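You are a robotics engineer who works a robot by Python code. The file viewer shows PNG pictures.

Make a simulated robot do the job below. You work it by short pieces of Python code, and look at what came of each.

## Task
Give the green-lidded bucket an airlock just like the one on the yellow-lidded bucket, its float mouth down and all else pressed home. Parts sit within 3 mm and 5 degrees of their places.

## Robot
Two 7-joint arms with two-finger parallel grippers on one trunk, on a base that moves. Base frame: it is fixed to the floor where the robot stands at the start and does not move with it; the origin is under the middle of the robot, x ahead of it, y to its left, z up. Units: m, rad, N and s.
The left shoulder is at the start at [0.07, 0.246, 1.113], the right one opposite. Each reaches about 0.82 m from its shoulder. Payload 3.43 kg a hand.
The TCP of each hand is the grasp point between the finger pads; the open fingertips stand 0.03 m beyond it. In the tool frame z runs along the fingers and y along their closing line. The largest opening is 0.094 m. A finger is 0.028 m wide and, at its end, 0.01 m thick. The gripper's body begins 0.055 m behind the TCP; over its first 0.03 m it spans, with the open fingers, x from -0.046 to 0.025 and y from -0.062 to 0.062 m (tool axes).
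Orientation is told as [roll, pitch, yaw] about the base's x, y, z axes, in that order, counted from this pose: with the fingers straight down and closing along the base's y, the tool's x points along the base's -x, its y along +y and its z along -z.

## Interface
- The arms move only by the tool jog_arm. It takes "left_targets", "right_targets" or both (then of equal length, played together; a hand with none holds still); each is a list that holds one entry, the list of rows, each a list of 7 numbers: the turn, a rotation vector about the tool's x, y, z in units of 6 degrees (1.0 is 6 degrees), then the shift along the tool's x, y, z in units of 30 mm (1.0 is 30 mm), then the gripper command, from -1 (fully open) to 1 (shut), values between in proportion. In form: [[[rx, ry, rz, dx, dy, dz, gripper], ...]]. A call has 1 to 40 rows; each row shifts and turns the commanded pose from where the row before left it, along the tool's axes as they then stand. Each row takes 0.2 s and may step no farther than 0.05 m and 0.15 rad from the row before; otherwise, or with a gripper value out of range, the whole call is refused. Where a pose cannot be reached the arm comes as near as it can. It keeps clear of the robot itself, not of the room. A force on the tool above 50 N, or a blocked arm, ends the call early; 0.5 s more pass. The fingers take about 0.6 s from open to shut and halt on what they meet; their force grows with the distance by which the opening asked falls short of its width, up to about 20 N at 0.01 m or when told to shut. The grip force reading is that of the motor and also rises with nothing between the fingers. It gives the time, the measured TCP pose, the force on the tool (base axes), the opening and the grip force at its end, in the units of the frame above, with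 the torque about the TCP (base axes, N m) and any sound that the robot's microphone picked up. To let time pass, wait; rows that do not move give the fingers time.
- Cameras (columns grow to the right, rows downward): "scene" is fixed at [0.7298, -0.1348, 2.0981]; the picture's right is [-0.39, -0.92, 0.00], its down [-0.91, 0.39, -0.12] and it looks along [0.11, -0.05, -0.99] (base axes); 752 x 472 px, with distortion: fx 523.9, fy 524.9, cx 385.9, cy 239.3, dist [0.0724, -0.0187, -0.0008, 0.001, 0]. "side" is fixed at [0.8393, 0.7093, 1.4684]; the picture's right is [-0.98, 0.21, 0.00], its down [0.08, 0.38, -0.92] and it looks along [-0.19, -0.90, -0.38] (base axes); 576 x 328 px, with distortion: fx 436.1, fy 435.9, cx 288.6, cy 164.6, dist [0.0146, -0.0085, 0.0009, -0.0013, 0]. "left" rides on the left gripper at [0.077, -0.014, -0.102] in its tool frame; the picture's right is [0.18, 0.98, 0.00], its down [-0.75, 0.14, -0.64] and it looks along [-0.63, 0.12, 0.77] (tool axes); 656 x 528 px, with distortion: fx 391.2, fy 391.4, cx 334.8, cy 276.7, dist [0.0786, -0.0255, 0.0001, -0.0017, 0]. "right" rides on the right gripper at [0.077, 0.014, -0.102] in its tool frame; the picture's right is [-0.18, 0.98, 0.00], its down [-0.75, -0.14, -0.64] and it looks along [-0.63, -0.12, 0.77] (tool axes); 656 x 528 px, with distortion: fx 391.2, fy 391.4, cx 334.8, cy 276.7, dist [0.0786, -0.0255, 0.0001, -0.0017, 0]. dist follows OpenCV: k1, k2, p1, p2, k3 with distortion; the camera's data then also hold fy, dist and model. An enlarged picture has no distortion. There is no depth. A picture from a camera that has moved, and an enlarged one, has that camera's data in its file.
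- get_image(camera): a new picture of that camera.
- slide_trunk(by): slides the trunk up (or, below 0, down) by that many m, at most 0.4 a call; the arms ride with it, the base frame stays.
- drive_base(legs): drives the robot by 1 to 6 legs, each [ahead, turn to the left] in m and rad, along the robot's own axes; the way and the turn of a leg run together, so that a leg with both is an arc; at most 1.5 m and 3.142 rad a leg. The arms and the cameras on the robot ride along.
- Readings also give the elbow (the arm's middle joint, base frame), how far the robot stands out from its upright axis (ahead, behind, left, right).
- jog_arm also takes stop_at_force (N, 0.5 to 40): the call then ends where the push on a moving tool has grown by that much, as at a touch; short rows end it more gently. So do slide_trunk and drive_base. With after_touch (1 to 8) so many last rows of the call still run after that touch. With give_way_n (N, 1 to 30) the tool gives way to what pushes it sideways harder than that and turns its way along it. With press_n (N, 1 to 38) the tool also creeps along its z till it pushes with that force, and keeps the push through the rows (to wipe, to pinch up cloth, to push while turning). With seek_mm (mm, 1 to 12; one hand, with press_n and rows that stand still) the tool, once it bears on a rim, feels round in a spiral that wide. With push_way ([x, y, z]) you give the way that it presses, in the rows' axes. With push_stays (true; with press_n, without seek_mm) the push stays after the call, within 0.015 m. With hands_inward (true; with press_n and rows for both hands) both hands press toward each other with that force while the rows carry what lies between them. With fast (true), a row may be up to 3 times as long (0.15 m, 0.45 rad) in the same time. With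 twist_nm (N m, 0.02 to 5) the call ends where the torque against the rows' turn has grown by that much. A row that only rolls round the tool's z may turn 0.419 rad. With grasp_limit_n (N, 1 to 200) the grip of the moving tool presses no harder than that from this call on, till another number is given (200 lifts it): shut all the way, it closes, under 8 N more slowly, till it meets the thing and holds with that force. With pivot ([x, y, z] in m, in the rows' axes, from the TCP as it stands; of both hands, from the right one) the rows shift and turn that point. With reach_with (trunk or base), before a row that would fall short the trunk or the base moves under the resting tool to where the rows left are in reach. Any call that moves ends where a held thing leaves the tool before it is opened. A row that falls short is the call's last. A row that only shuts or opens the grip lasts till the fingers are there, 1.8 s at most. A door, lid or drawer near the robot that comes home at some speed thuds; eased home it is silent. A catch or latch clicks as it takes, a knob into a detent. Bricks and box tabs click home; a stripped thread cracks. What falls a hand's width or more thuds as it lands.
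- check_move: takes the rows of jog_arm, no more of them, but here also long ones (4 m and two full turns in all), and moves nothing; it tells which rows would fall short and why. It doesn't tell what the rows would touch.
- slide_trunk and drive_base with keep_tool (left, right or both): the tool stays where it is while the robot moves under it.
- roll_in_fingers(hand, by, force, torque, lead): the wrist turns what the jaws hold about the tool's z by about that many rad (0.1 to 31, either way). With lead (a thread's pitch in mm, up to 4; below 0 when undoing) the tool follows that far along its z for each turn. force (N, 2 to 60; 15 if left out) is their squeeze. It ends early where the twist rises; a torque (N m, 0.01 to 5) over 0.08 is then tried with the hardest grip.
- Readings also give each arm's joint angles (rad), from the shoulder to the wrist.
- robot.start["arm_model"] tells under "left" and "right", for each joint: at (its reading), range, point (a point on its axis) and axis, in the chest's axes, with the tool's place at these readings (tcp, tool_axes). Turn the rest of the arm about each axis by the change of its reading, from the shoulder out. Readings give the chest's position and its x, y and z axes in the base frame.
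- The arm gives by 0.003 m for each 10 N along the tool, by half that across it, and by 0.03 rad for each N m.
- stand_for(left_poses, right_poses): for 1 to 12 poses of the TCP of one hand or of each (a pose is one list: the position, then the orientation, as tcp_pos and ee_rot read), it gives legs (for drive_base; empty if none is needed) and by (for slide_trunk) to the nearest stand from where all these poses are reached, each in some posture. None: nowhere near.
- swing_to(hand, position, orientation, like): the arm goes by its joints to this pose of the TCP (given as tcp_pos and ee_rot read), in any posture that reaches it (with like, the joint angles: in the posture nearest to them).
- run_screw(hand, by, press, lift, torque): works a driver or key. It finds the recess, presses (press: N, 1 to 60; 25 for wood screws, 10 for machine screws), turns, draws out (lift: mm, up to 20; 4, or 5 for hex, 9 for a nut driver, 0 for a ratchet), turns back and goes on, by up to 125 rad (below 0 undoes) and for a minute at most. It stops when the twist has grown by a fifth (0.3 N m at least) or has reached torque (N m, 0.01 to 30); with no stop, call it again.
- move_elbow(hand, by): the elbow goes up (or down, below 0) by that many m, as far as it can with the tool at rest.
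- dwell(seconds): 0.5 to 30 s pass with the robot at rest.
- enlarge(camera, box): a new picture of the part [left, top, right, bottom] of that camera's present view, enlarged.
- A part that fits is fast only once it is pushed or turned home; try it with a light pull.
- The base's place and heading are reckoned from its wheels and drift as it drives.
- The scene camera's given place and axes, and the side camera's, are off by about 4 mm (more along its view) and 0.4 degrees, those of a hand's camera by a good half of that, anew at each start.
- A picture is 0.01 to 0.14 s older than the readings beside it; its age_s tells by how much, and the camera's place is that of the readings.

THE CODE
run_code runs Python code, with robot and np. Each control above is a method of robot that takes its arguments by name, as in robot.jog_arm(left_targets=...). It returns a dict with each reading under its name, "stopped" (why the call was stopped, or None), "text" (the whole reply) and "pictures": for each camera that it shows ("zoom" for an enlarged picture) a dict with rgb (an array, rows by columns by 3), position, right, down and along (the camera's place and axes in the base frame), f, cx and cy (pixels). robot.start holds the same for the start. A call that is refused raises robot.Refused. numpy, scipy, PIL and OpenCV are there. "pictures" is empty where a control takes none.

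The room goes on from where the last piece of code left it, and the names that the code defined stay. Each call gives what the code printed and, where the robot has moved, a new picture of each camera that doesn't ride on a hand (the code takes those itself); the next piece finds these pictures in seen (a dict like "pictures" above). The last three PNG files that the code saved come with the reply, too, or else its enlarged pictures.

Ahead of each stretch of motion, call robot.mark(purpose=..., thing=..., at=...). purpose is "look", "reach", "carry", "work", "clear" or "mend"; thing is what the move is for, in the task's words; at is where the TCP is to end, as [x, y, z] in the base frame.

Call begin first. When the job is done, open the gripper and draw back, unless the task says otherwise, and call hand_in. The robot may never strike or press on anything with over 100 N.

Request:
begin()

```text
The code runs in /workdir/runs/start0.
t: 0.0
left_tcp_pos: [0.5251, 0.2637, 1.2048]
left_ee_rot: [0.0, 0.0, -0.002]
left_ft_force: [-0.6, 0.5, -0.1]
left_ft_torque: [-0.02, 0.06, 0.02]
left_opening: 0.0938
left_grasp_force: 0.1
left_joint angles: [2.8, 0.229, 0.23, 1.292, 0.318, -1.892, 0.757]
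left_elbow: [0.1946, 0.3054, 1.373]
right_tcp_pos: [0.5414, -0.1451, 1.3076]
right_ee_rot: [0.001, 0.001, 0.001]
right_ft_force: [-1.4, 0.9, 0.4]
right_ft_torque: [-0.02, -0.04, 0.0]
right_opening: 0.0941
right_grasp_force: 0.0
right_joint angles: [2.529, -0.052, 0.403, 0.553, 0.894, -2.642, 1.377]
right_elbow: [0.2578, -0.2168, 1.3333]
trunk travel left (down, up): [-0.693, 0.147]
robot x, y, heading: [0.0043, -0.0011, 0.001]
stands out: [0.595, 0.272, 0.368, 0.309]
chest position: [0.0013, 0.0005, 1.1132]
chest axes: [[1.0, 0.0, -0.0002], [0.0, 1.0, -0.0001], [0.0002, 0.0001, 1.0]]
at 0 s; pictures: scene, side
```

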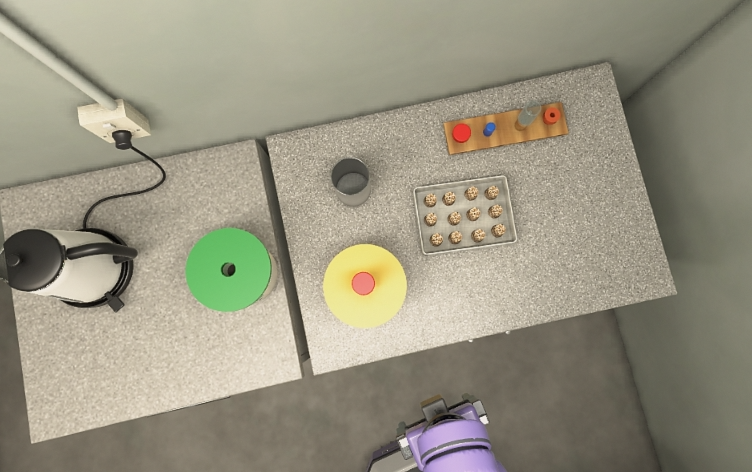

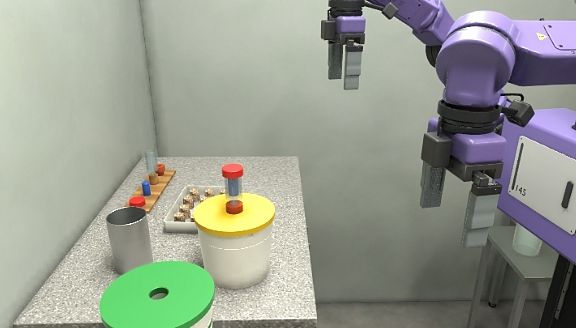

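```python
import numpy as np, cv2
from PIL import Image
print(robot.start.keys())
print(robot.start['arm_model'])
def save(p,name): Image.fromarray(np.asarray(p['rgb']).astype(np.uint8)).save(name)
r=robot.enlarge(camera='scene',box=[435,85,585,175]); z1=r['pictures']['zoom']; save(z1,'a.png'); print({k:v for k,v in z1.items() if k!='rgb'}, z1['rgb'].shape)
r=robot.enlarge(camera='side',box=[110,135,200,225]); z2=r['pictures']['zoom']; save(z2,'b.png')
r=robot.enlarge(camera='side',box=[190,150,280,240]); z3=r['pictures']['zoom']; save(z3,'c.png')
print(r['text'])
```

```text
dict_keys(['stopped', 'text', 't', 'left_tcp_pos', 'left_ee_rot', 'left_ft_force', 'left_ft_torque', 'left_opening', 'left_grasp_force', 'left_joint angles', 'left_elbow', 'right_tcp_pos', 'right_ee_rot', 'right_ft_force', 'right_ft_torque', 'right_opening', 'right_grasp_force', 'right_joint angles', 'right_elbow', 'trunk travel left (down, up)', 'robot x, y, heading', 'stands out', 'chest position', 'chest axes', 'pictures', 'arm_model'])
{'left': {'at': [2.79986, 0.22829, 0.22969, 1.29102, 0.318, -1.89141, 0.75765], 'range': [[-1.15192, 2.96706], [-0.40143, 2.56563], [-2.56563, 2.56563], [0.03491, 2.51327], [-2.86234, 2.86234], [-2.86234, 2.86234], [-3.00197, 3.00197]], 'point': [[0.0698, 0.177, 0.0001], [0.0698, 0.2462, 0.0001], [0.0982, 0.2659, 0.0798], [0.192, 0.3052, 0.2576], [0.2995, 0.2973, 0.2846], [0.5243, 0.263, 0.2815], [0.5243, 0.263, 0.2265]], 'axis': [[0.0, -1.0, -0.0001], [-0.9422, 0.0, 0.335], [-0.3263, -0.2263, -0.9178], [0.1407, 0.9485, -0.2839], [-0.9885, 0.1507, 0.0134], [-0.5951, -0.6293, 0.4998], [-0.0005, -0.0001, 1.0]], 'slides': [False, False, False, False, False, False, False], 'tcp': [0.5244, 0.263, 0.0915], 'tool_axes': [[-1.0, -0.0002, -0.0005], [-0.0002, 1.0, 0.0001],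 [0.0005, 0.0001, -1.0]]}, 'right': {'at': [2.52846, -0.05184, 0.40369, 0.5524, 0.89308, -2.64295, 1.37654], 'range': [[-1.15192, 2.96706], [-0.40143, 2.56563], [-2.56563, 2.56563], [0.03491, 2.51327], [-2.86234, 2.86234], [-2.86234, 2.86234], [-3.00197, 3.00197]], 'point': [[0.0698, -0.1771, 0.0001], [0.0698, -0.2463, 0.0001], [0.1197, -0.2418, 0.071], [0.2581, -0.2197, 0.2204], [0.3423, -0.2021, 0.2907], [0.5419, -0.1452, 0.3837], [0.542, -0.1452, 0.3287]], 'axis': [[0.0, -1.0, -0.0001], [0.818, 0.0, -0.5753], [0.5745, 0.0518, 0.8169], [-0.3487, 0.9184, 0.1871], [0.8776, 0.2499, 0.4091], [0.8502, -0.1667, -0.4994], [0.0009, -0.0002, -1.0]], 'slides': [False, False, False, False, False, False, False], 'tcp': [0.5421, -0.1453, 0.1937], 'tool_axes': [[-1.0, -0.0006, -0.0009], [-0.0006, 1.0, -0.0002], [0.0009, -0.0002, -1.0]]}}
{'position': array([ 0.7298, -0.1348,  2.0981]), 'right': array([-0.3918, -0.92  ,  0.    ]), 'down': array([-0.9132,  0.3889, -0.1218]), 'along': array([ 0.1121, -0.0477, -0.9926]), 'f': 2661.0, 'cx': -247.3, 'cy': 784.7, 'age_s': 0.08} (472, 752, 3)
3.63 times; it has an f, cx and cy of its own
at 0 s; pictures: a.png, b.png, c.png
```

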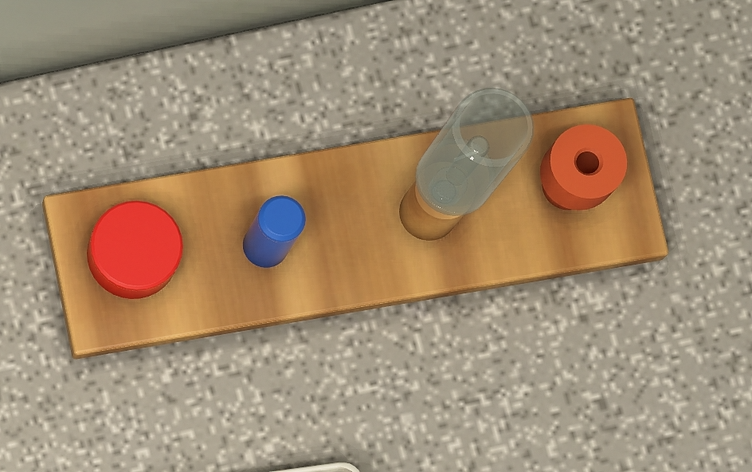

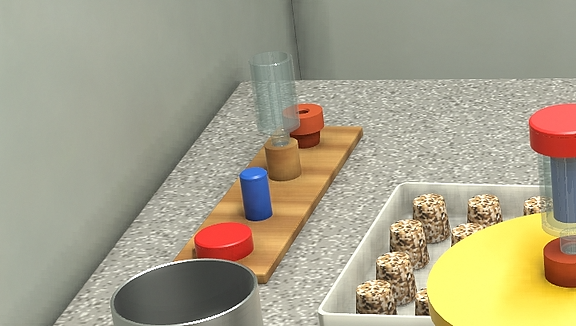

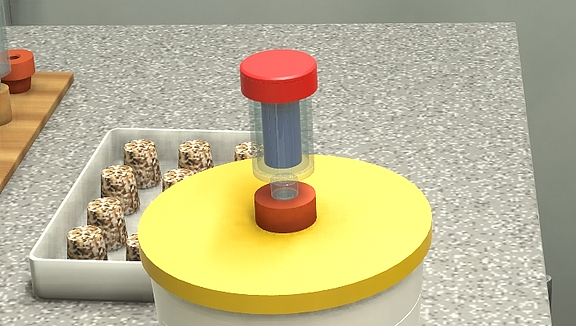

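```python
Z={}
def zoom(cam,box,name):
    r=robot.enlarge(camera=cam,box=box); p=r['pictures']['zoom']; Z[name]=p
    im=Image.fromarray(np.asarray(p['rgb']).astype(np.uint8)); im.save(name+'.png'); return p
zoom('side',[130,145,180,195],'s_parts')
zoom('side',[208,160,258,220],'s_model')
zoom('side',[120,170,170,220],'s_parts2')
for k in Z: print(k,{a:v for a,v in Z[k].items() if a!='rgb'},Z[k]['rgb'].shape)
```

```text
s_parts {'position': array([0.8393, 0.7093, 1.4684]), 'right': array([-0.9779,  0.209 ,  0.    ]), 'down': array([ 0.0804,  0.3762, -0.923 ]), 'along': array([-0.1929, -0.9026, -0.3847]), 'f': 2851.0, 'cx': 1158.9, 'cy': 127.9, 'age_s': 0.073} (326, 576, 3)
s_model {'position': array([0.8393, 0.7093, 1.4684]), 'right': array([-0.9779,  0.209 ,  0.    ]), 'down': array([ 0.0804,  0.3762, -0.923 ]), 'along': array([-0.1929, -0.9026, -0.3847]), 'f': 2373.9, 'cx': 590.3, 'cy': 25.0, 'age_s': 0.073} (326, 576, 3)
s_parts2 {'position': array([0.8393, 0.7093, 1.4684]), 'right': array([-0.9779,  0.209 ,  0.    ]), 'down': array([ 0.0804,  0.3762, -0.923 ]), 'along': array([-0.1929, -0.9026, -0.3847]), 'f': 2851.0, 'cx': 1223.7, 'cy': -35.0, 'age_s': 0.073} (326, 576, 3)
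at 0 s; pictures: s_parts.png, s_model.png, s_parts2.png
```

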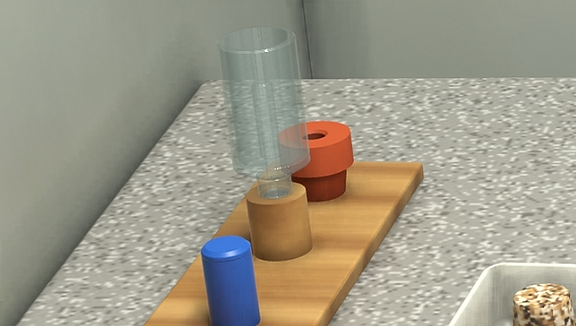

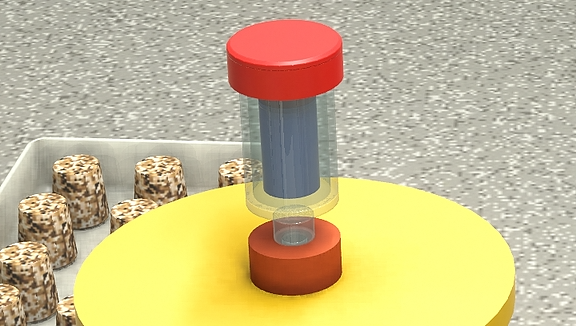

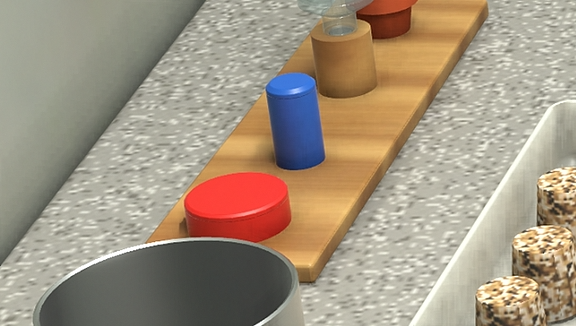

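```python
zoom('scene',[175,215,285,325],'t_green')
zoom('scene',[310,230,420,340],'t_yellow')
zoom('scene',[500,90,580,145],'t_parts')
for k in Z: print(k,{a:v for a,v in Z[k].items() if a!='rgb'},Z[k]['rgb'].shape)
```

```text
s_parts {'position': array([0.8393, 0.7093, 1.4684]), 'right': array([-0.9779,  0.209 ,  0.    ]), 'down': array([ 0.0804,  0.3762, -0.923 ]), 'along': array([-0.1929, -0.9026, -0.3847]), 'f': 2851.0, 'cx': 1158.9, 'cy': 127.9, 'age_s': 0.073} (326, 576, 3)
s_model {'position': array([0.8393, 0.7093, 1.4684]), 'right': array([-0.9779,  0.209 ,  0.    ]), 'down': array([ 0.0804,  0.3762, -0.923 ]), 'along': array([-0.1929, -0.9026, -0.3847]), 'f': 2373.9, 'cx': 590.3, 'cy': 25.0, 'age_s': 0.073} (326, 576, 3)
s_parts2 {'position': array([0.8393, 0.7093, 1.4684]), 'right': array([-0.9779,  0.209 ,  0.    ]), 'down': array([ 0.0804,  0.3762, -0.923 ]), 'along': array([-0.1929, -0.9026, -0.3847]), 'f': 2851.0, 'cx': 1223.7, 'cy': -35.0, 'age_s': 0.073} (326, 576, 3)
t_green {'position': array([ 0.7298, -0.1348,  2.0981]), 'right': array([-0.3918, -0.92  ,  0.    ]), 'down': array([-0.9132,  0.3889, -0.1218]), 'along': array([ 0.1121, -0.0477, -0.9926]), 'f': 2259.0, 'cx': 1042.9, 'cy': 104.1, 'age_s': 0.08} (472, 752, 3)
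t_yellow {'position': array([ 0.7298, -0.1348,  2.0981]), 'right': array([-0.3918, -0.92  ,  0.    ]), 'down': array([-0.9132,  0.3889, -0.1218]), 'along': array([ 0.1121, -0.0477, -0.9926]), 'f': 2255.8, 'cx': 465.8, 'cy': 39.7, 'age_s': 0.08} (472, 752, 3)
t_parts {'position': array([ 0.7298, -0.1348,  2.0981]), 'right': array([-0.3918, -0.92  ,  0.    ]), 'down': array([-0.9132,  0.3889, -0.1218]), 'along': array([ 0.1121, -0.0477, -0.9926]), 'f': 4521.4, 'cx': -938.3, 'cy': 1272.9, 'age_s': 0.08} (472, 752, 3)
at 0 s; pictures: t_green.png, t_yellow.png, t_parts.png
```

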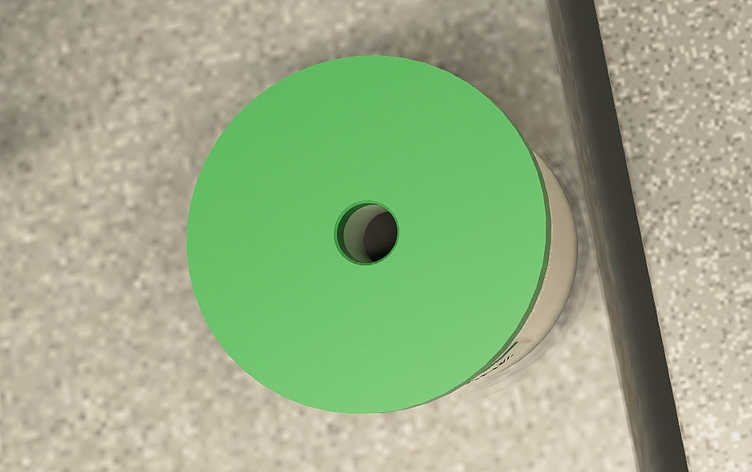

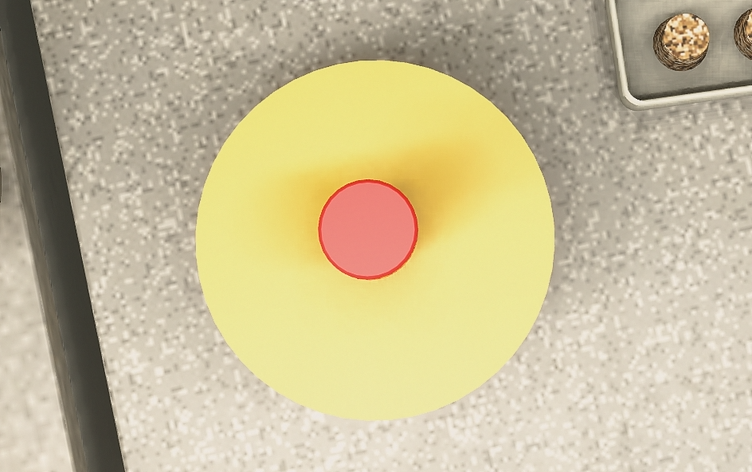

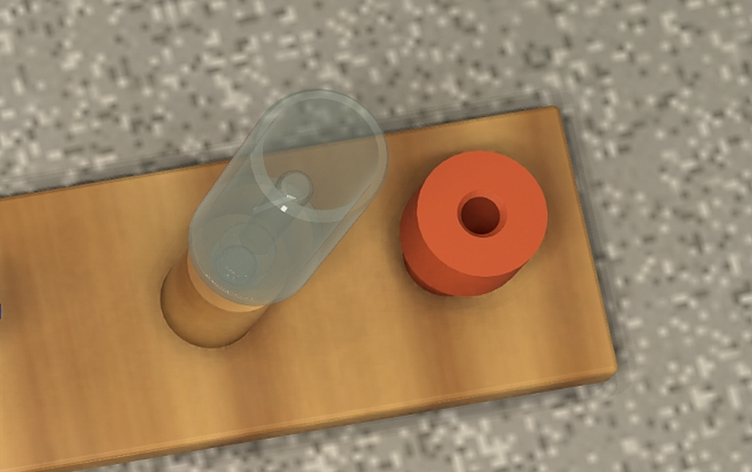

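```python
zoom('side',[90,250,230,328],'s_green')
zoom('scene',[440,105,510,155],'t_parts2')
pl=robot.get_image(camera='left')['pictures']['left']; pr=robot.get_image(camera='right')['pictures']['right']
Image.fromarray(np.hstack([pl['rgb'],pr['rgb']]).astype(np.uint8)).save('hands.png')
print({a:v for a,v in pl.items() if a!='rgb'});print({a:v for a,v in pr.items() if a!='rgb'})
for k in ['s_green','t_parts2']: print(k,{a:v for a,v in Z[k].items() if a!='rgb'},Z[k]['rgb'].shape)
```

```text
{'position': array([0.4482, 0.2493, 1.3059]), 'right': array([-1.848e-01,  9.828e-01, -2.000e-04]), 'down': array([0.7533, 0.1418, 0.6421]), 'along': array([ 0.631 ,  0.1185, -0.7666]), 'f': 391.2, 'cx': 334.8, 'cy': 276.7, 'fy': 391.4, 'dist': array([ 0.0786, -0.0255,  0.0001, -0.0017,  0.    ]), 'model': 'radial', 'age_s': 0.041}
{'position': array([ 0.4663, -0.1312,  1.4099]), 'right': array([0.1838, 0.9829, 0.0012]), 'down': array([ 0.7523, -0.1415,  0.6435]), 'along': array([ 0.6327, -0.1173, -0.7655]), 'f': 391.2, 'cx': 334.8, 'cy': 276.7, 'fy': 391.4, 'dist': array([ 0.0786, -0.0255,  0.0001, -0.0017,  0.    ]), 'model': 'radial', 'age_s': 0.041}
s_green {'position': array([0.8393, 0.7093, 1.4684]), 'right': array([-0.9779,  0.209 ,  0.    ]), 'down': array([ 0.0804,  0.3762, -0.923 ]), 'along': array([-0.1929, -0.9026, -0.3847]), 'f': 1804.8, 'cx': 817.3, 'cy': -349.8, 'age_s': 0.073} (326, 576, 3)
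t_parts2 {'position': array([ 0.7298, -0.1348,  2.0981]), 'right': array([-0.3918, -0.92  ,  0.    ]), 'down': array([-0.9132,  0.3889, -0.1218]), 'along': array([ 0.1121, -0.0477, -0.9926]), 'f': 4971.4, 'cx': -464.0, 'cy': 1264.0, 'age_s': 0.08} (472, 752, 3)
at 0 s; pictures: s_green.png, t_parts2.png, hands.png
```

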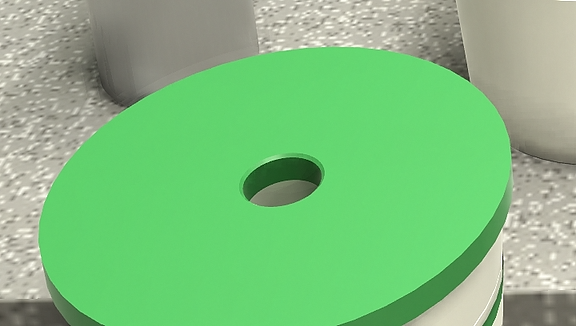

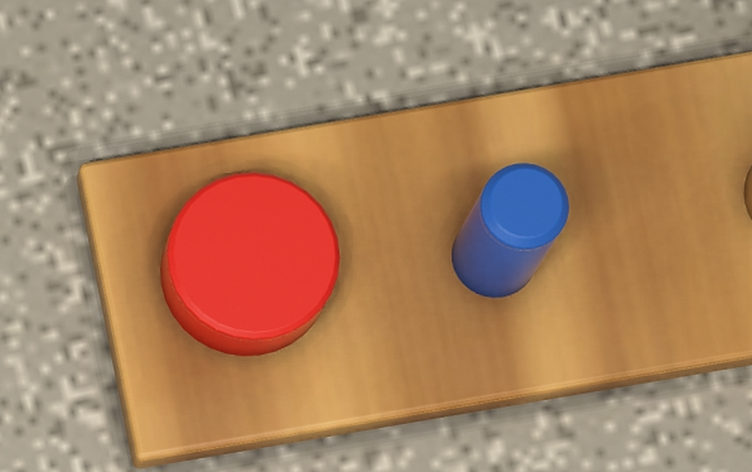

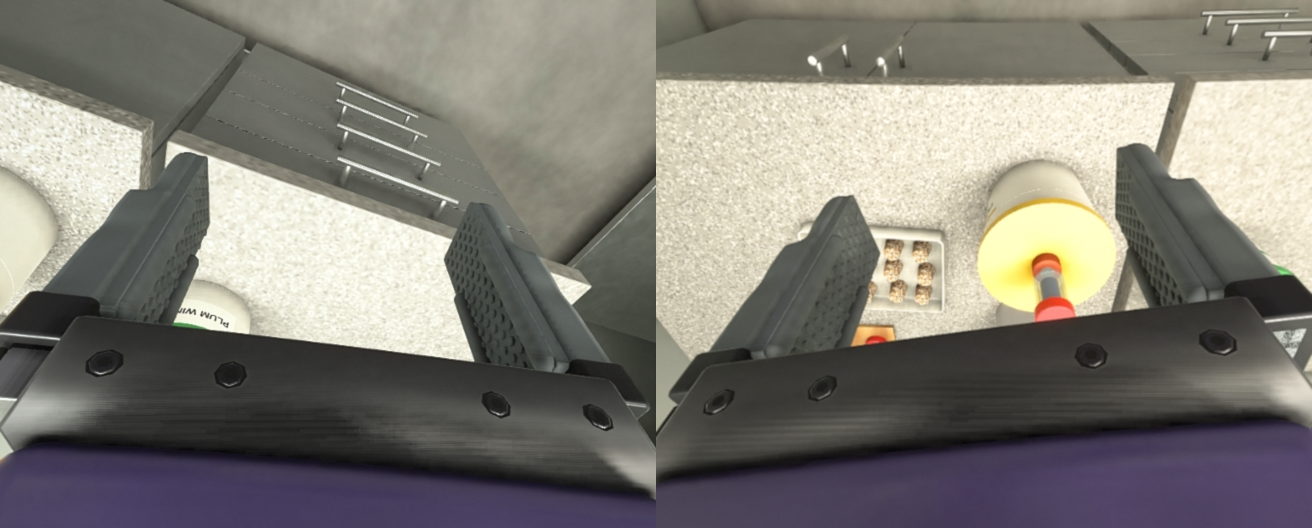

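```python
def ray(p,u,v):
    if 'dist' in p and p.get('dist') is not None:
        K=np.array([[p['f'],0,p['cx']],[0,p.get('fy',p['f']),p['cy']],[0,0,1]])
        x,y=cv2.undistortPoints(np.array([[[u,v]]],float),K,np.array(p['dist'],float))[0,0]
    else: x,y=(u-p['cx'])/p['f'],(v-p['cy'])/p['f']
    d=np.array(p['along'])+x*np.array(p['right'])+y*np.array(p['down'])
    return np.array(p['position']),d/np.linalg.norm(d)
def tri(*obs):
    A=np.zeros((3,3));b=np.zeros(3);rs=[ray(*o) for o in obs]
    for o,d in rs:
        M=np.eye(3)-np.outer(d,d);A+=M;b+=M@o
    X=np.linalg.solve(A,b)
    return X,[float(np.linalg.norm(np.cross(X-o,d))) for o,d in rs]
def onz(p,u,v,z):
    o,d=ray(p,u,v);return o+d*(z-o[2])/d[2]
def proj(p,X):
    X=np.atleast_2d(np.array(X,float));D=X-np.array(p['position'])
    C=np.stack([D@p['right'],D@p['down'],D@p['along']],1)
    K=np.array([[p['f'],0,p['cx']],[0,p.get('fy',p['f']),p['cy']],[0,0,1]])
    dist=np.array(p['dist'],float) if p.get('dist') is not None else np.zeros(5)
    return cv2.projectPoints(C,np.zeros(3),np.zeros(3),K,dist)[0][:,0,:]
np.set_printoptions(precision=4,suppress=True)
print('green hole',tri((Z['t_green'],366.5,233),(Z['s_green'],282,179.5)))
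print('model cap top',tri((Z['t_yellow'],368,229.5),(Z['s_model'],284.5,42)))
print('bung top',tri((Z['t_parts'],482.5,214),(Z['s_parts'],315,135)))
print('body top',tri((Z['t_parts'],319,156),(Z['s_parts'],257,39.5)))
print('float top',tri((Z['t_parts2'],524.5,205),(Z['s_parts2'],291,84)))
print('cap top',tri((Z['t_parts2'],253,255),(Z['s_parts2'],236,195)))
print('float bottom',tri((Z['t_parts2'],494,255),(Z['s_parts2'],300.5,157)))
print('stand bottom',tri((Z['t_parts'],212,297),(Z['s_parts'],283,247)))
print('board corner',tri((Z['t_parts2'],137,458),(Z['s_parts2'],312,266)))
```

```text
green hole (array([0.9203, 0.1332, 1.0264]), [0.00039898872286281694, 0.00039898872286268775])
model cap top (array([ 0.7806, -0.1106,  1.1223]), [1.9832546267567245e-05, 1.9832546267560875e-05])
bung top (array([ 0.9772, -0.6579,  0.9194]), [0.0006064574262382626, 0.0006064574262383173])
body top (array([ 0.9912, -0.5924,  0.9957]), [0.0005758439698001911, 0.0005758439698000613])
float top (array([ 1.0067, -0.5148,  0.9261]), [0.00036660780837678345, 0.0003666078083766407])
cap top (array([ 1.0273, -0.4551,  0.9024]), [0.00015818350796100906, 0.00015818350796091874])
float bottom (array([ 1.0067, -0.5142,  0.8898]), [0.00015490591450657864, 0.00015490591450675946])
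stand bottom (array([ 0.9915, -0.5923,  0.8893]), [0.0004274993988376817, 0.0004274993988377004])
board corner (array([ 0.9942, -0.411 ,  0.8875]), [0.0003439985549660092, 0.000343998554965898])
at 0 s; pictures: none, as the robot has not moved
```

```python
from scipy.optimize import least_squares
def circ(c,r,n=90):
    t=np.linspace(0,2*np.pi,n);return np.array(c)+r*np.stack([np.cos(t),np.sin(t),0*t],1)
def overlay(p,cs,scale=2,crop=None):
    im=cv2.resize(np.asarray(p['rgb']).astype(np.uint8),None,fx=scale,fy=scale,interpolation=cv2.INTER_CUBIC)
    for c,r in cs:
        uv=(proj(p,circ(c,r,60))+.5)*scale-.5
        for u,v in uv: cv2.circle(im,(int(round(u)),int(round(v))),1,(0,255,255),-1)
    if crop is not None: im=im[crop[1]*scale:crop[3]*scale,crop[0]*scale:crop[2]*scale]
    return im
def dia(p,X,px): return px/p['f']*((np.array(X)-p['position'])@p['along'])
bung=np.array([0.9772,-0.6579,0.9194]);body=np.array([0.9912,-0.5924,0.9957]);flt=np.array([1.0067,-0.5148,0.9261]);cap=np.array([1.0273,-0.4551,0.9024]);hole=np.array([0.9203,0.1332,1.0264]);mod=np.array([0.7806,-0.1106,1.1223])
print('bung',dia(Z['t_parts'],bung,130),dia(Z['t_parts'],bung,49),dia(Z['t_parts'],bung,39))
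print('body',dia(Z['t_parts'],body,136),dia(Z['t_parts'],body,112))
print('flt',dia(Z['t_parts2'],flt,88),'cap',dia(Z['t_parts2'],cap,174))
print('hole',dia(Z['t_green'],hole,65),dia(Z['t_green'],hole,59),'lid',dia(Z['t_green'],hole,358))
print('modcap',dia(Z['t_yellow'],mod,100))
def C(c,z): return [c[0],c[1],z]
im1=overlay(Z['s_model'],[(mod,.0205),(C(mod,1.1065),.0215),(C(mod,1.026),.0175),(C(mod,1.042),.0175),(C(mod,1.054),.0175),(C(mod,1.06),.0105)],3,[200,0,380,326])
im2=overlay(Z['s_parts'],[(bung,.0175),(C(bung,.9034),.0175),(C(bung,.889),.013),(body,.017),(C(body,.9337),.017),(C(body,.9187),.014),(C(body,.889),.014)],3,[180,0,400,326])
Image.fromarray(np.hstack([im1,im2])).save('o.png')
```

```text
bung 0.035154198677400814 0.013250428732251076 0.010546259603220243
body 0.03445187048259389 0.02837212863272438
flt 0.021462655332501916 cap 0.04324204431749608
hole 0.030855314984506423 0.028007132062859676 lid 0.1699415809915892
modcap 0.04313855040340456
at 0 s; pictures: o.png
```

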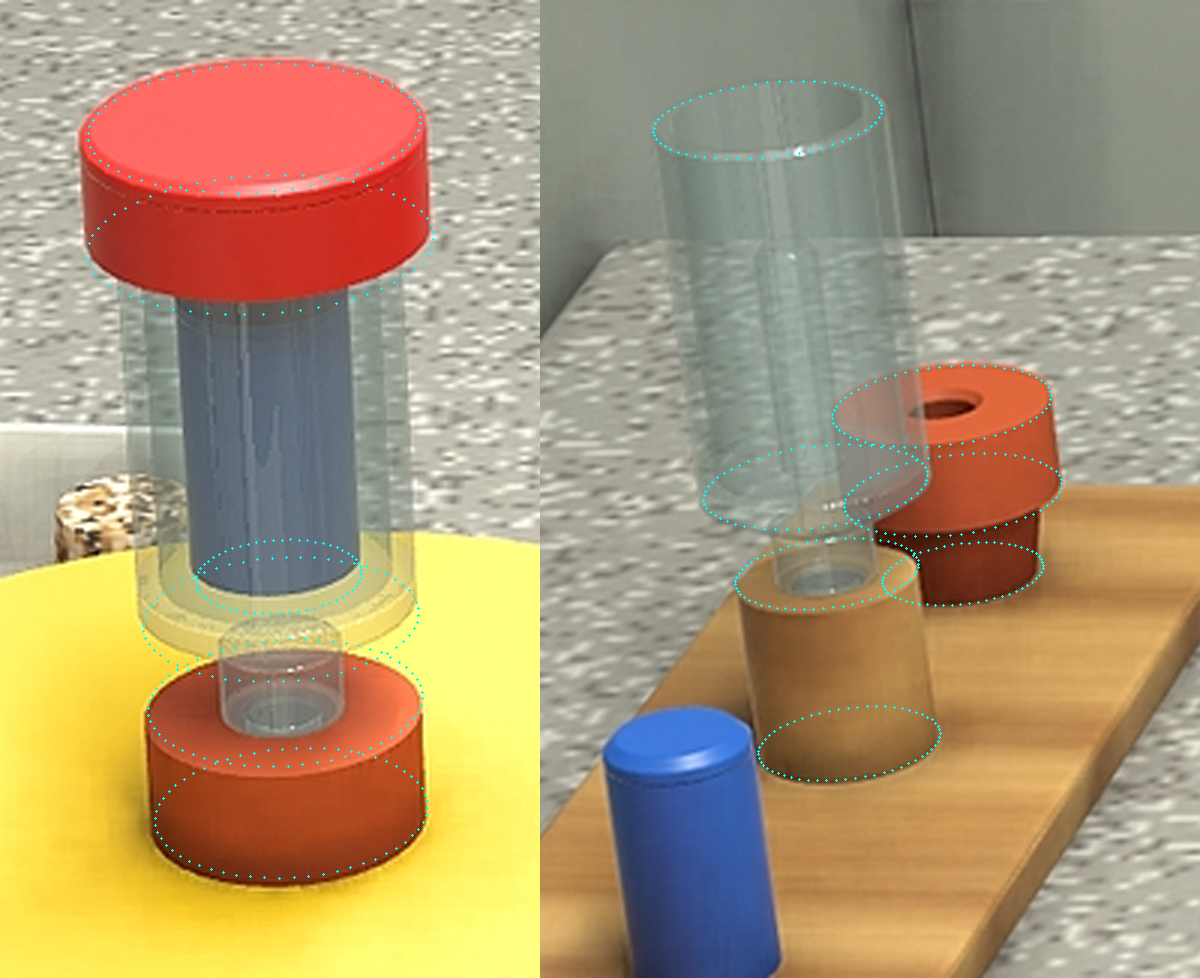

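```python
S=robot.start['pictures']['scene'];D=robot.start['pictures']['side']
print({a:v for a,v in S.items() if a!='rgb'})
print('corner',tri((S,676,294),(D,299,156.5)))
for n,uv in dict(fr=(676,294),fl=(314,374),br=(611,63),bl=(266,137),l_fr=(301,379),l_fl=(31,442),l_br=(255,140),handle=(471,341)).items(): print(n,onz(S,*uv,0.877))
print('cup',tri((S,350,175),(D,128,216)))
print('tray',[onz(S,*uv,0.90) for uv in [(415,188),(508,176),(517,240),(423,254)]])
print('kettle',onz(S,33,260,1.1),onz(S,135,255,1.03))
def P(x,y,z,yaw=0,pitch=0): return [x,y,z,0,pitch,yaw]
for yaw in (0,-0.24):
  print(robot.stand_for(right_poses=[P(0.977,-0.658,0.935,yaw),P(1.027,-0.455,0.92,yaw),P(0.991,-0.592,1.06,yaw)])['text'])
  print(robot.stand_for(right_poses=[P(0.92,0.133,1.05,yaw),P(0.92,0.133,1.17,yaw)])['text'])
print(robot.stand_for(right_poses=[P(0.977,-0.658,0.935,-0.5),P(1.027,-0.455,0.92,-0.3),P(0.991,-0.592,1.06,-0.5),P(0.92,0.133,1.05,0.6),P(0.92,0.133,1.17,0.6)])['text'])
```

```text
{'position': array([ 0.7298, -0.1348,  2.0981]), 'right': array([-0.3918, -0.92  ,  0.    ]), 'down': array([-0.9132,  0.3889, -0.1218]), 'along': array([ 0.1121, -0.0477, -0.9926]), 'f': 523.9, 'cx': 385.9, 'cy': 239.3, 'fy': 524.9, 'dist': array([ 0.0724, -0.0187, -0.0008,  0.001 ,  0.    ]), 'model': 'radial', 'age_s': 0.08}
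corner (array([ 0.4911, -0.7506,  0.8752]), [0.0031042876644871717, 0.0031042876644872793])
fr [ 0.4945 -0.7502  0.877 ]
fl [0.6492 0.0767 0.877 ]
br [ 1.0472 -0.8562  0.877 ]
bl [ 1.2062 -0.026   0.877 ]
l_fr [0.6507 0.1077 0.877 ]
l_fl [0.7621 0.6903 0.877 ]
l_br [1.2095 0.0008 0.877 ]
handle [ 0.5767 -0.2807  0.877 ]
cup (array([ 1.0071, -0.171 ,  1.0048]), [0.0028129569613172573, 0.0028129569613172425])
tray [array([ 0.9491, -0.3018,  0.9   ]), array([ 0.89  , -0.5115,  0.9   ]), array([ 0.7459, -0.4681,  0.9   ]), array([ 0.8005, -0.2574,  0.9   ])]
kettle [1.064  0.4372 1.1   ] [1.0194 0.2924 1.03  ]
legs: [[0.0, -0.785], [0.4243, 0.0], [0.0, 1.833]]
by: 0.0
legs: [[0.0, 0.541], [0.4373, 0.0], [0.0, -0.279]]
by: 0.0
legs: [[0.0, -0.785], [0.4243, 0.0], [0.0, 1.833]]
by: 0.0
legs: [[0.0, 0.541], [0.4373, 0.0], [0.0, -0.279]]
by: 0.0
legs: [[0.0, -0.644], [0.375, 0.0], [0.0, 1.691]]
by: 0.1
at 0 s; pictures: scene, side
```

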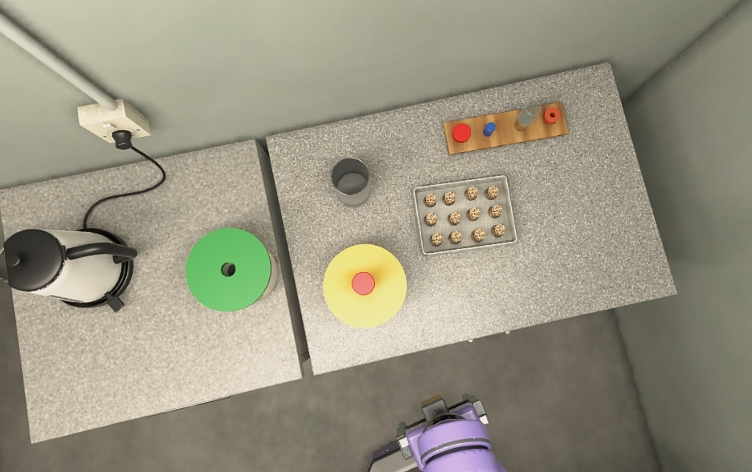

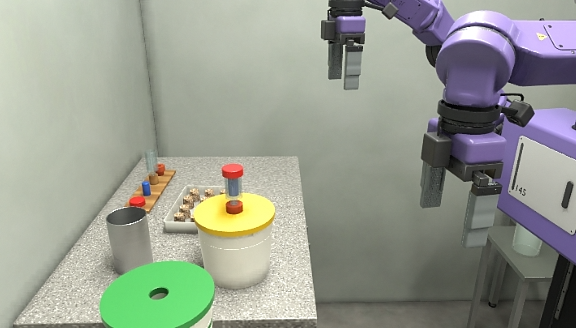

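```python
zoom('scene',[330,380,530,472],'t_base')
zoom('side',[400,100,576,328],'s_base')
zoom('right',[0,0,656,200],'r_cab')
for z in (0,0.1,0.2,0.3): print(z,[onz(S,*uv,z)[:2] for uv in [(372,452),(398,440),(368,470),(500,470),(600,470),(300,470)]])
```

```text
0 [array([0.2385, 0.1323]), array([0.2394, 0.0242]), array([0.1855, 0.1711]), array([-0.0072, -0.2882]), array([-0.1475, -0.6322]), array([0.2872, 0.4071])]
0.1 [array([0.2619, 0.1196]), array([0.2628, 0.0166]), array([0.2115, 0.1565]), array([ 0.0279, -0.2808]), array([-0.1057, -0.6085]), array([0.3083, 0.3812])]
0.2 [array([0.2853, 0.1069]), array([0.2861, 0.0091]), array([0.2374, 0.1419]), array([ 0.0631, -0.2735]), array([-0.0639, -0.5848]), array([0.3294, 0.3554])]
0.3 [array([0.3088, 0.0941]), array([0.3095, 0.0015]), array([0.2633, 0.1274]), array([ 0.0982, -0.2662]), array([-0.0221, -0.5611]), array([0.3505, 0.3296])]
at 0 s; pictures: t_base.png, s_base.png, r_cab.png
```

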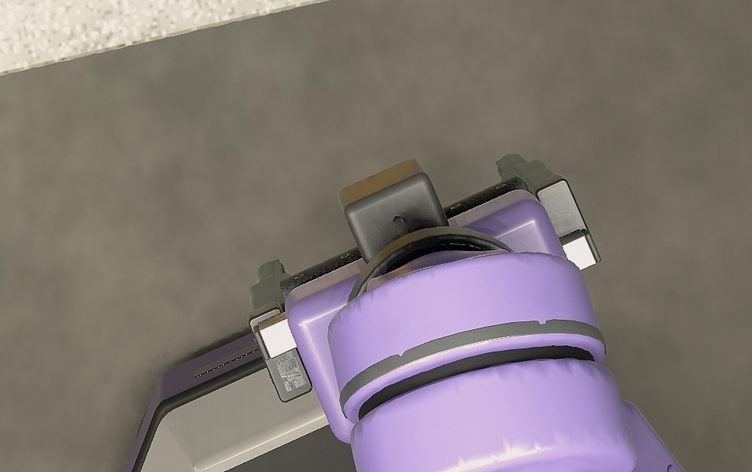

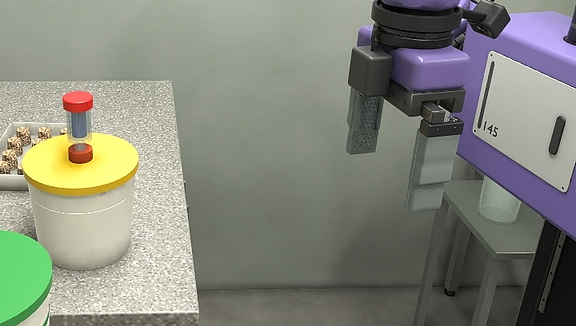

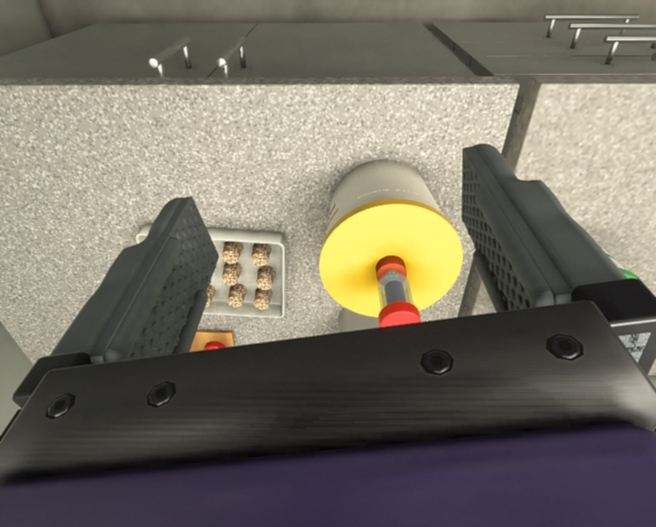

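```python
tb=Z['t_base']
for z in (0.03,0.1,0.2,0.3): print(z,[onz(tb,*uv,z)[:2] for uv in [(250,332),(163,375),(128,470),(160,408),(260,368),(138,470)]])
from scipy.spatial.transform import Rotation as Rot
AM=robot.start['arm_model']
def fk(side,q,full=False):
    m=AM[side];R=np.eye(3);t=np.zeros(3);pts=[]
    for i in range(7):
        p=np.array(m['point'][i]);a=np.array(m['axis'][i]);a=a/np.linalg.norm(a)
        pts.append(R@p+t)
        Ri=Rot.from_rotvec(a*(q[i]-m['at'][i])).as_matrix()
        t=t+R@(p-Ri@p);R=R@Ri
    T=R@np.array(m['tcp'])+t;A=R@np.array(m['tool_axes']).T
    return (T,A,np.array(pts)) if full else (T,A)
m=AM['right'];pp=np.array(m['point']);print(np.linalg.norm(pp[3]-pp[1]),np.linalg.norm(pp[5]-pp[3]),np.linalg.norm(pp[5]-m['tcp']))
q=np.array(m['at']);
for e in (0.035,0.2,0.4,0.6,0.8,1.0):
    q[3]=e;T,A,pts=fk('right',q,True);print(e,np.linalg.norm(pts[5]-pts[1]))
print(tri((Z['r_cab'],155,63),(S,508,332)),tri((Z['r_cab'],222,63),(S,471,341)))
```

```text
0.03 [array([0.2461, 0.0291]), array([0.2421, 0.1253]), array([0.1722, 0.1926]), array([0.2142, 0.1404]), array([0.2103, 0.0335]), array([0.1684, 0.1834])]
0.1 [array([0.2624, 0.0235]), array([0.2586, 0.1165]), array([0.1911, 0.1815]), array([0.2316, 0.131 ]), array([0.2279, 0.0278]), array([0.1874, 0.1727])]
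0.2 [array([0.2858, 0.0156]), array([0.2822, 0.1039]), array([0.2181, 0.1657]), array([0.2566, 0.1177]), array([0.253 , 0.0197]), array([0.2145, 0.1573])]
0.3 [array([0.3092, 0.0077]), array([0.3058, 0.0914]), array([0.245 , 0.1498]), array([0.2815, 0.1044]), array([0.2781, 0.0115]), array([0.2417, 0.1419])]
0.2910266998060487 0.3357969326840256 0.19000013157890178
0.035 0.6249393371285388
0.2 0.6268166168429343
0.4 0.6234058637740459
0.6 0.6137988084947573
0.8 0.5980930054668979
1.0 0.5764481620574246
(array([ 0.5504, -0.3826,  0.8096]), [0.004210576588361263, 0.00421057658836128]) (array([ 0.566 , -0.293 ,  0.8132]), [0.00529205053195911, 0.005292050531959151])
at 0 s; pictures: none, as the robot has not moved
```

```python
nv=np.array([np.cos(-.185),np.sin(-.185)]);tv=np.array([-nv[1],nv[0]])
def nt(p): return np.array([np.array(p[:2])@nv,np.array(p[:2])@tv])
rc=Z['r_cab']
print('cab bottom',[nt(onz(rc,*uv,0)) for uv in [(120,22),(300,22),(425,23),(520,23)]],'handle feet',[nt(onz(rc,*uv,0.80)) for uv in [(187,68),(241,68)]])
print('cab bottom L',[nt(onz(pl,*uv,0)) for uv in [(260,44),(400,103),(470,135),(200,18)]])
print('right wall',[nt(onz(S,*uv,0)) for uv in [(617,320),(650,460)]])
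R0=np.diag([-1.,1,-1])
def Rof(rpy): return Rot.from_euler('xyz',rpy).as_matrix()@R0
def Ry(yaw): return Rof([0,0,yaw])
def rows_from(p,R,path):
    rows=[];p=np.array(p,float)
    for (p1,R1,g) in path:
        rv=Rot.from_matrix(R.T@R1).as_rotvec()/np.radians(6);d=R.T@(np.array(p1)-p)/0.03
        rows.append([*map(float,rv),*map(float,d),float(g)]);p=np.array(p1,float);R=R1
    return rows
def test_stand(nb,tb_,h,up):
    b=nb*nv+tb_*tv;c,s=np.cos(h),np.sin(h)
    def L(x,y,z,yaw):
        d=np.array([x,y])-b;return (np.array([c*d[0]+s*d[1],-s*d[0]+c*d[1],z-up]),Ry(yaw-h),-1)
    path=[L(.88,-.25,1.25,-0.3),L(.977,-.658,1.06,-1.3),L(.977,-.658,.935,-1.3),L(.977,-.658,1.06,-1.3),L(.98,-.25,1.15,-.6),L(.92,.133,1.12,.14),L(.92,.133,1.05,.14),L(.92,.133,1.19,.14),L(.98,-.25,1.15,-.6),L(1.027,-.455,1.0,-1.),L(1.027,-.455,.92,-1.)]
    rows=rows_from(robot.start['right_tcp_pos'],Rof(robot.start['right_ee_rot']),path)
    r=robot.check_move(right_targets=[rows]);print(nb,tb_,h,up,b,r['text']);return r
for h in (0.6,0.8,1.05):
    ts=-0.188+0.256*np.sin(1.109-h)
    r=test_stand(0.335,round(ts,3),h,0.1)
print(r.keys())
```

```text
cab bottom [array([ 0.672, -0.669]), array([ 0.672 , -0.1389]), array([0.6746, 0.2299]), array([0.6746, 0.5104])] handle feet [array([ 0.6177, -0.2408]), array([ 0.6177, -0.1675])]
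cab bottom L [array([0.6835, 0.211 ]), array([0.6772, 0.6572]), array([0.6841, 0.919 ]), array([0.686, 0.045])]
right wall [array([ 0.4895, -0.8654]), array([-0.0309, -0.8383])]
0.335 -0.063 0.6 0.1 [ 0.3177 -0.1235] every row is in reach
0.335 -0.11 0.8 0.1 [ 0.309  -0.1697] right hand would fall short: row 1, 2, 3, 4, 5 (row 1: joint 1, 6 at its end (1 is at the shoulder); short by 0.069 m and 0.192 rad; another posture of the arm reaches the last pose; with reach_with the robot looks for a place from which the rows are in reach)
0.335 -0.173 1.05 0.1 [ 0.2975 -0.2317] right hand would fall short: row 1, 2, 3, 4, 5, 6 (row 1: joint 1, 6 at its end (1 is at the shoulder); short by 0.171 m and 0.471 rad; another posture of the arm reaches the last pose; with reach_with the robot looks for a place from which the rows are in reach)
dict_keys(['stopped', 'text', 'right hand would fall short', 'pictures'])
at 0 s; pictures: scene, side
```

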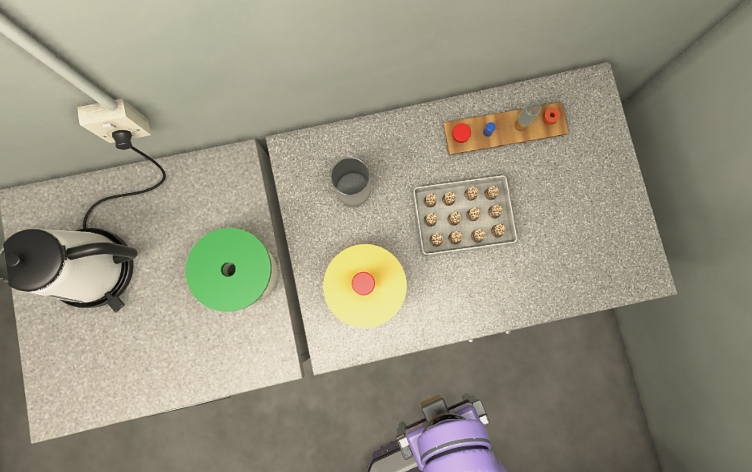

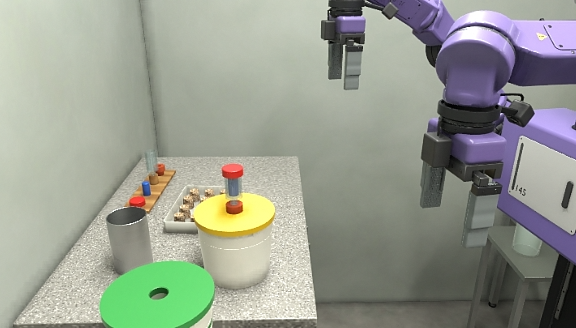

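```python
for nb,h,up,dt in [(0.335,0.6,0.05,0),(0.335,0.6,0.14,0),(0.32,0.6,0.1,0),(0.305,0.6,0.1,0),(0.335,0.5,0.1,0),(0.335,0.68,0.1,0),(0.335,0.6,0.1,0.025),(0.335,0.6,0.1,-0.025),(0.335,0.6,0.07,-0.01)]:
    ts=-0.188+0.256*np.sin(1.109-h)+dt
    r=test_stand(nb,round(ts,3),h,up)
def ik_family(p,R,q0,side='right',n=60):
    rg=np.array(AM[side]['range']);out=[];rng=np.random.default_rng(0)
    for k in range(n):
        qs=np.clip(np.array(q0)+rng.normal(0,0.7,7),rg[:,0]+.01,rg[:,1]-.01)
        def f(q):
            T,A=fk(side,q);return np.r_[T-p,0.2*Rot.from_matrix(A@R.T).as_rotvec(),1e-4*(q-qs)]
        s=least_squares(f,qs,bounds=(rg[:,0],rg[:,1]),max_nfev=40)
        if np.linalg.norm(s.fun[:6])<1e-3: out.append(np.r_[s.x,fk(side,s.x,True)[2][3]])
    return np.array(out)
b=np.array([0.3177,-0.1235]);h=0.6;c,s=np.cos(h),np.sin(h);Rb=np.array([[c,-s,0],[s,c,0],[0,0,1]]);cb=np.r_[b,1.213]
for X,yaw in [((.977,-.658,.935),-1.3),((.92,.133,1.05),.14)]:
    F=ik_family(Rb.T@(np.array(X)-cb),Rb.T@Ry(yaw),AM['right']['at'],n=20);F=F[np.argsort(F[:,9])]
    F[:,7:]=F[:,7:]@Rb.T+cb;print(np.round(F,2))
```

```text
0.335 -0.063 0.6 0.05 [ 0.3177 -0.1235] every row is in reach
0.335 -0.063 0.6 0.14 [ 0.3177 -0.1235] every row is in reach
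0.32 -0.063 0.6 0.1 [ 0.303  -0.1208] every row is in reach
0.305 -0.063 0.6 0.1 [ 0.2882 -0.118 ] every row is in reach
0.335 -0.042 0.5 0.1 [ 0.3216 -0.1029] every row is in reach
0.335 -0.082 0.68 0.1 [ 0.3142 -0.1422] right hand would fall short: row 1, 2, 3, 4, 5 (row 1: joint 1, 6 at its end (1 is at the shoulder); short by 0.011 m and 0.035 rad; another posture of the arm reaches the last pose; with reach_with the robot looks for a place from which the rows are in reach)
0.335 -0.038 0.6 0.1 [ 0.3223 -0.099 ] right hand would fall short: row 1, 2, 3, 4, 5 (row 1: joint 1, 6 at its end (1 is at the shoulder); short by 0.007 m and 0.017 rad; another posture of the arm reaches the last pose; with reach_with the robot looks for a place from which the rows are in reach)
0.335 -0.088 0.6 0.1 [ 0.3131 -0.1481] every row is in reach
0.335 -0.073 0.6 0.07 [ 0.3159 -0.1334] every row is in reach
[[ 2.4   1.76  0.71  0.79 -1.11 -1.73  1.52  0.67 -0.53  1.17]
 [ 2.29  1.74  0.75  0.79 -1.06 -1.7   1.51  0.67 -0.53  1.18]
 [ 1.79  0.94 -1.04  0.79  1.35 -1.42  0.73  0.78 -0.41  1.23]
 [ 1.93  1.   -0.95  0.79  1.08 -1.34  0.77  0.77 -0.42  1.25]
 [ 2.03  1.04 -0.88  0.79  0.89 -1.3   0.81  0.76 -0.43  1.25]
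 [ 2.69  1.31 -0.66  0.79 -0.13 -1.29  1.16  0.71 -0.5   1.25]
 [ 2.07  1.05 -0.86  0.79  0.81 -1.29  0.82  0.76 -0.44  1.26]
 [ 2.62  1.29 -0.66  0.79 -0.06 -1.28  1.13  0.72 -0.49  1.26]
 [ 2.61  1.28 -0.66  0.79 -0.04 -1.28  1.12  0.72 -0.49  1.26]
 [ 2.11  1.07 -0.84  0.79  0.75 -1.27  0.84  0.76 -0.44  1.26]
 [ 2.59  1.27 -0.67  0.79 -0.01 -1.27  1.11  0.72 -0.49  1.26]
 [ 2.55  1.26 -0.67  0.79  0.04 -1.26  1.09  0.72 -0.49  1.26]
 [ 2.17  1.09 -0.81  0.79  0.65 -1.26  0.87  0.75 -0.45  1.26]
 [ 2.53  1.25 -0.67  0.79  0.06 -1.26  1.08  0.72 -0.48  1.26]
 [ 2.45  1.22 -0.69  0.79  0.18 -1.25  1.03  0.73 -0.48  1.26]
 [ 2.33  1.17 -0.73  0.79  0.35 -1.25  0.97  0.74 -0.47  1.26]]
[[ 1.77  0.27  1.26  0.93 -0.7  -1.79  1.63  0.78 -0.17  1.26]
 [ 1.81  0.26  1.18  0.93 -0.65 -1.75  1.6   0.77 -0.17  1.27]
 [ 1.81  0.26  1.16  0.93 -0.64 -1.74  1.59  0.77 -0.17  1.27]
 [ 1.87  0.23  1.04  0.93 -0.55 -1.68  1.54  0.77 -0.16  1.28]
 [ 1.87  0.23  1.04  0.93 -0.55 -1.68  1.54  0.77 -0.16  1.28]
 [ 2.01  0.1   0.66  0.93 -0.22 -1.51  1.36  0.75 -0.14  1.32]
 [ 2.03  0.08  0.61  0.93 -0.18 -1.5   1.34  0.74 -0.14  1.32]
 [ 2.1  -0.4  -0.33  0.93  0.94 -1.47  0.88  0.66 -0.06  1.32]
 [ 2.1  -0.4  -0.32  0.93  0.93 -1.47  0.88  0.66 -0.06  1.33]
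 [ 2.06  0.04  0.52  0.93 -0.08 -1.47  1.29  0.73 -0.13  1.33]
 [ 2.11 -0.37 -0.27  0.93  0.87 -1.45  0.9   0.66 -0.07  1.33]
 [ 2.11 -0.37 -0.26  0.93  0.86 -1.45  0.9   0.66 -0.07  1.33]
 [ 2.07  0.01  0.46  0.93 -0.01 -1.45  1.25  0.73 -0.13  1.33]
 [ 2.07  0.    0.44  0.93  0.   -1.45  1.25  0.73 -0.13  1.33]
 [ 2.1  -0.07  0.3   0.93  0.17 -1.42  1.17  0.71 -0.11  1.34]
 [ 2.12 -0.13  0.18  0.93  0.3  -1.41  1.1   0.7  -0.11  1.34]
 [ 2.13 -0.19  0.08  0.93  0.44 -1.4   1.05  0.69 -0.1   1.34]
 [ 2.12 -0.17  0.12  0.93  0.39 -1.4   1.07  0.7  -0.1   1.34]
 [ 2.12 -0.17  0.11  0.93  0.39 -1.4   1.07  0.7  -0.1   1.34]]
at 0 s; pictures: scene, side
```

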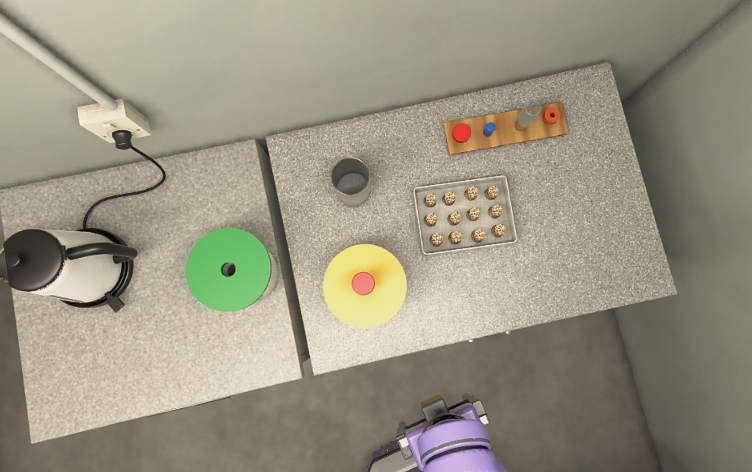

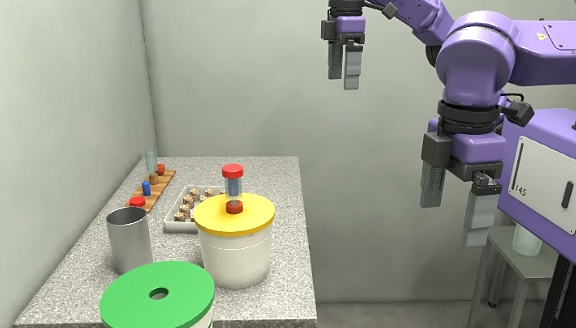

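```python
b=0.333*nv-0.060*tv;a=float(np.arctan2(b[1]+.001,b[0]-.004));d=float(np.hypot(b[1]+.001,b[0]-.004));print(b,a,d)
robot.mark(purpose='reach',thing='airlock parts on the board',at=[0.857,0.04,1.41])
r=robot.slide_trunk(by=0.10);print(r['stopped'])
r=robot.drive_base(legs=[[0,a],[d,0],[0,0.55-a]]);print(r['text']);last=r
def cam(name='right'):
    return robot.get_image(camera=name)['pictures'][name]
H0=cam();save(H0,'h.png')
```

```text
[ 0.3163 -0.1202] -0.3647231177170949 0.3342682925779968
None
t: 7.6
left_tcp_pos: [0.6122, 0.3835, 1.3041]
left_ee_rot: [0.0, 0.0, 0.571]
left_ft_force: [0.4, 0.1, -0.1]
left_ft_torque: [0.04, -0.01, 0.03]
left_opening: 0.0938
left_grasp_force: 0.1
left_joint angles: [2.8, 0.229, 0.229, 1.29, 0.319, -1.894, 0.757]
left_elbow: [0.307, 0.2385, 1.4692]
right_tcp_pos: [0.8484, 0.0518, 1.4072]
right_ee_rot: [0.001, -0.001, 0.573]
right_ft_force: [0.8, -0.2, 0.3]
right_ft_torque: [0.03, 0.01, -0.01]
right_opening: 0.0941
right_grasp_force: 0.0
right_joint angles: [2.527, -0.056, 0.394, 0.546, 0.908, -2.649, 1.379]
right_elbow: [0.6496, -0.1631, 1.4328]
trunk travel left (down, up): [-0.793, 0.047]
robot x, y, heading: [0.3142, -0.1206, 0.574]
stands out: [0.595, 0.272, 0.367, 0.309]
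chest position: [0.3133, -0.1201, 1.2134]
chest axes: [[0.8407, 0.5414, -0.0002], [-0.5414, 0.8407, 0.0005], [0.0005, -0.0003, 1.0]]
at 8 s; pictures: scene, side, h.png
```

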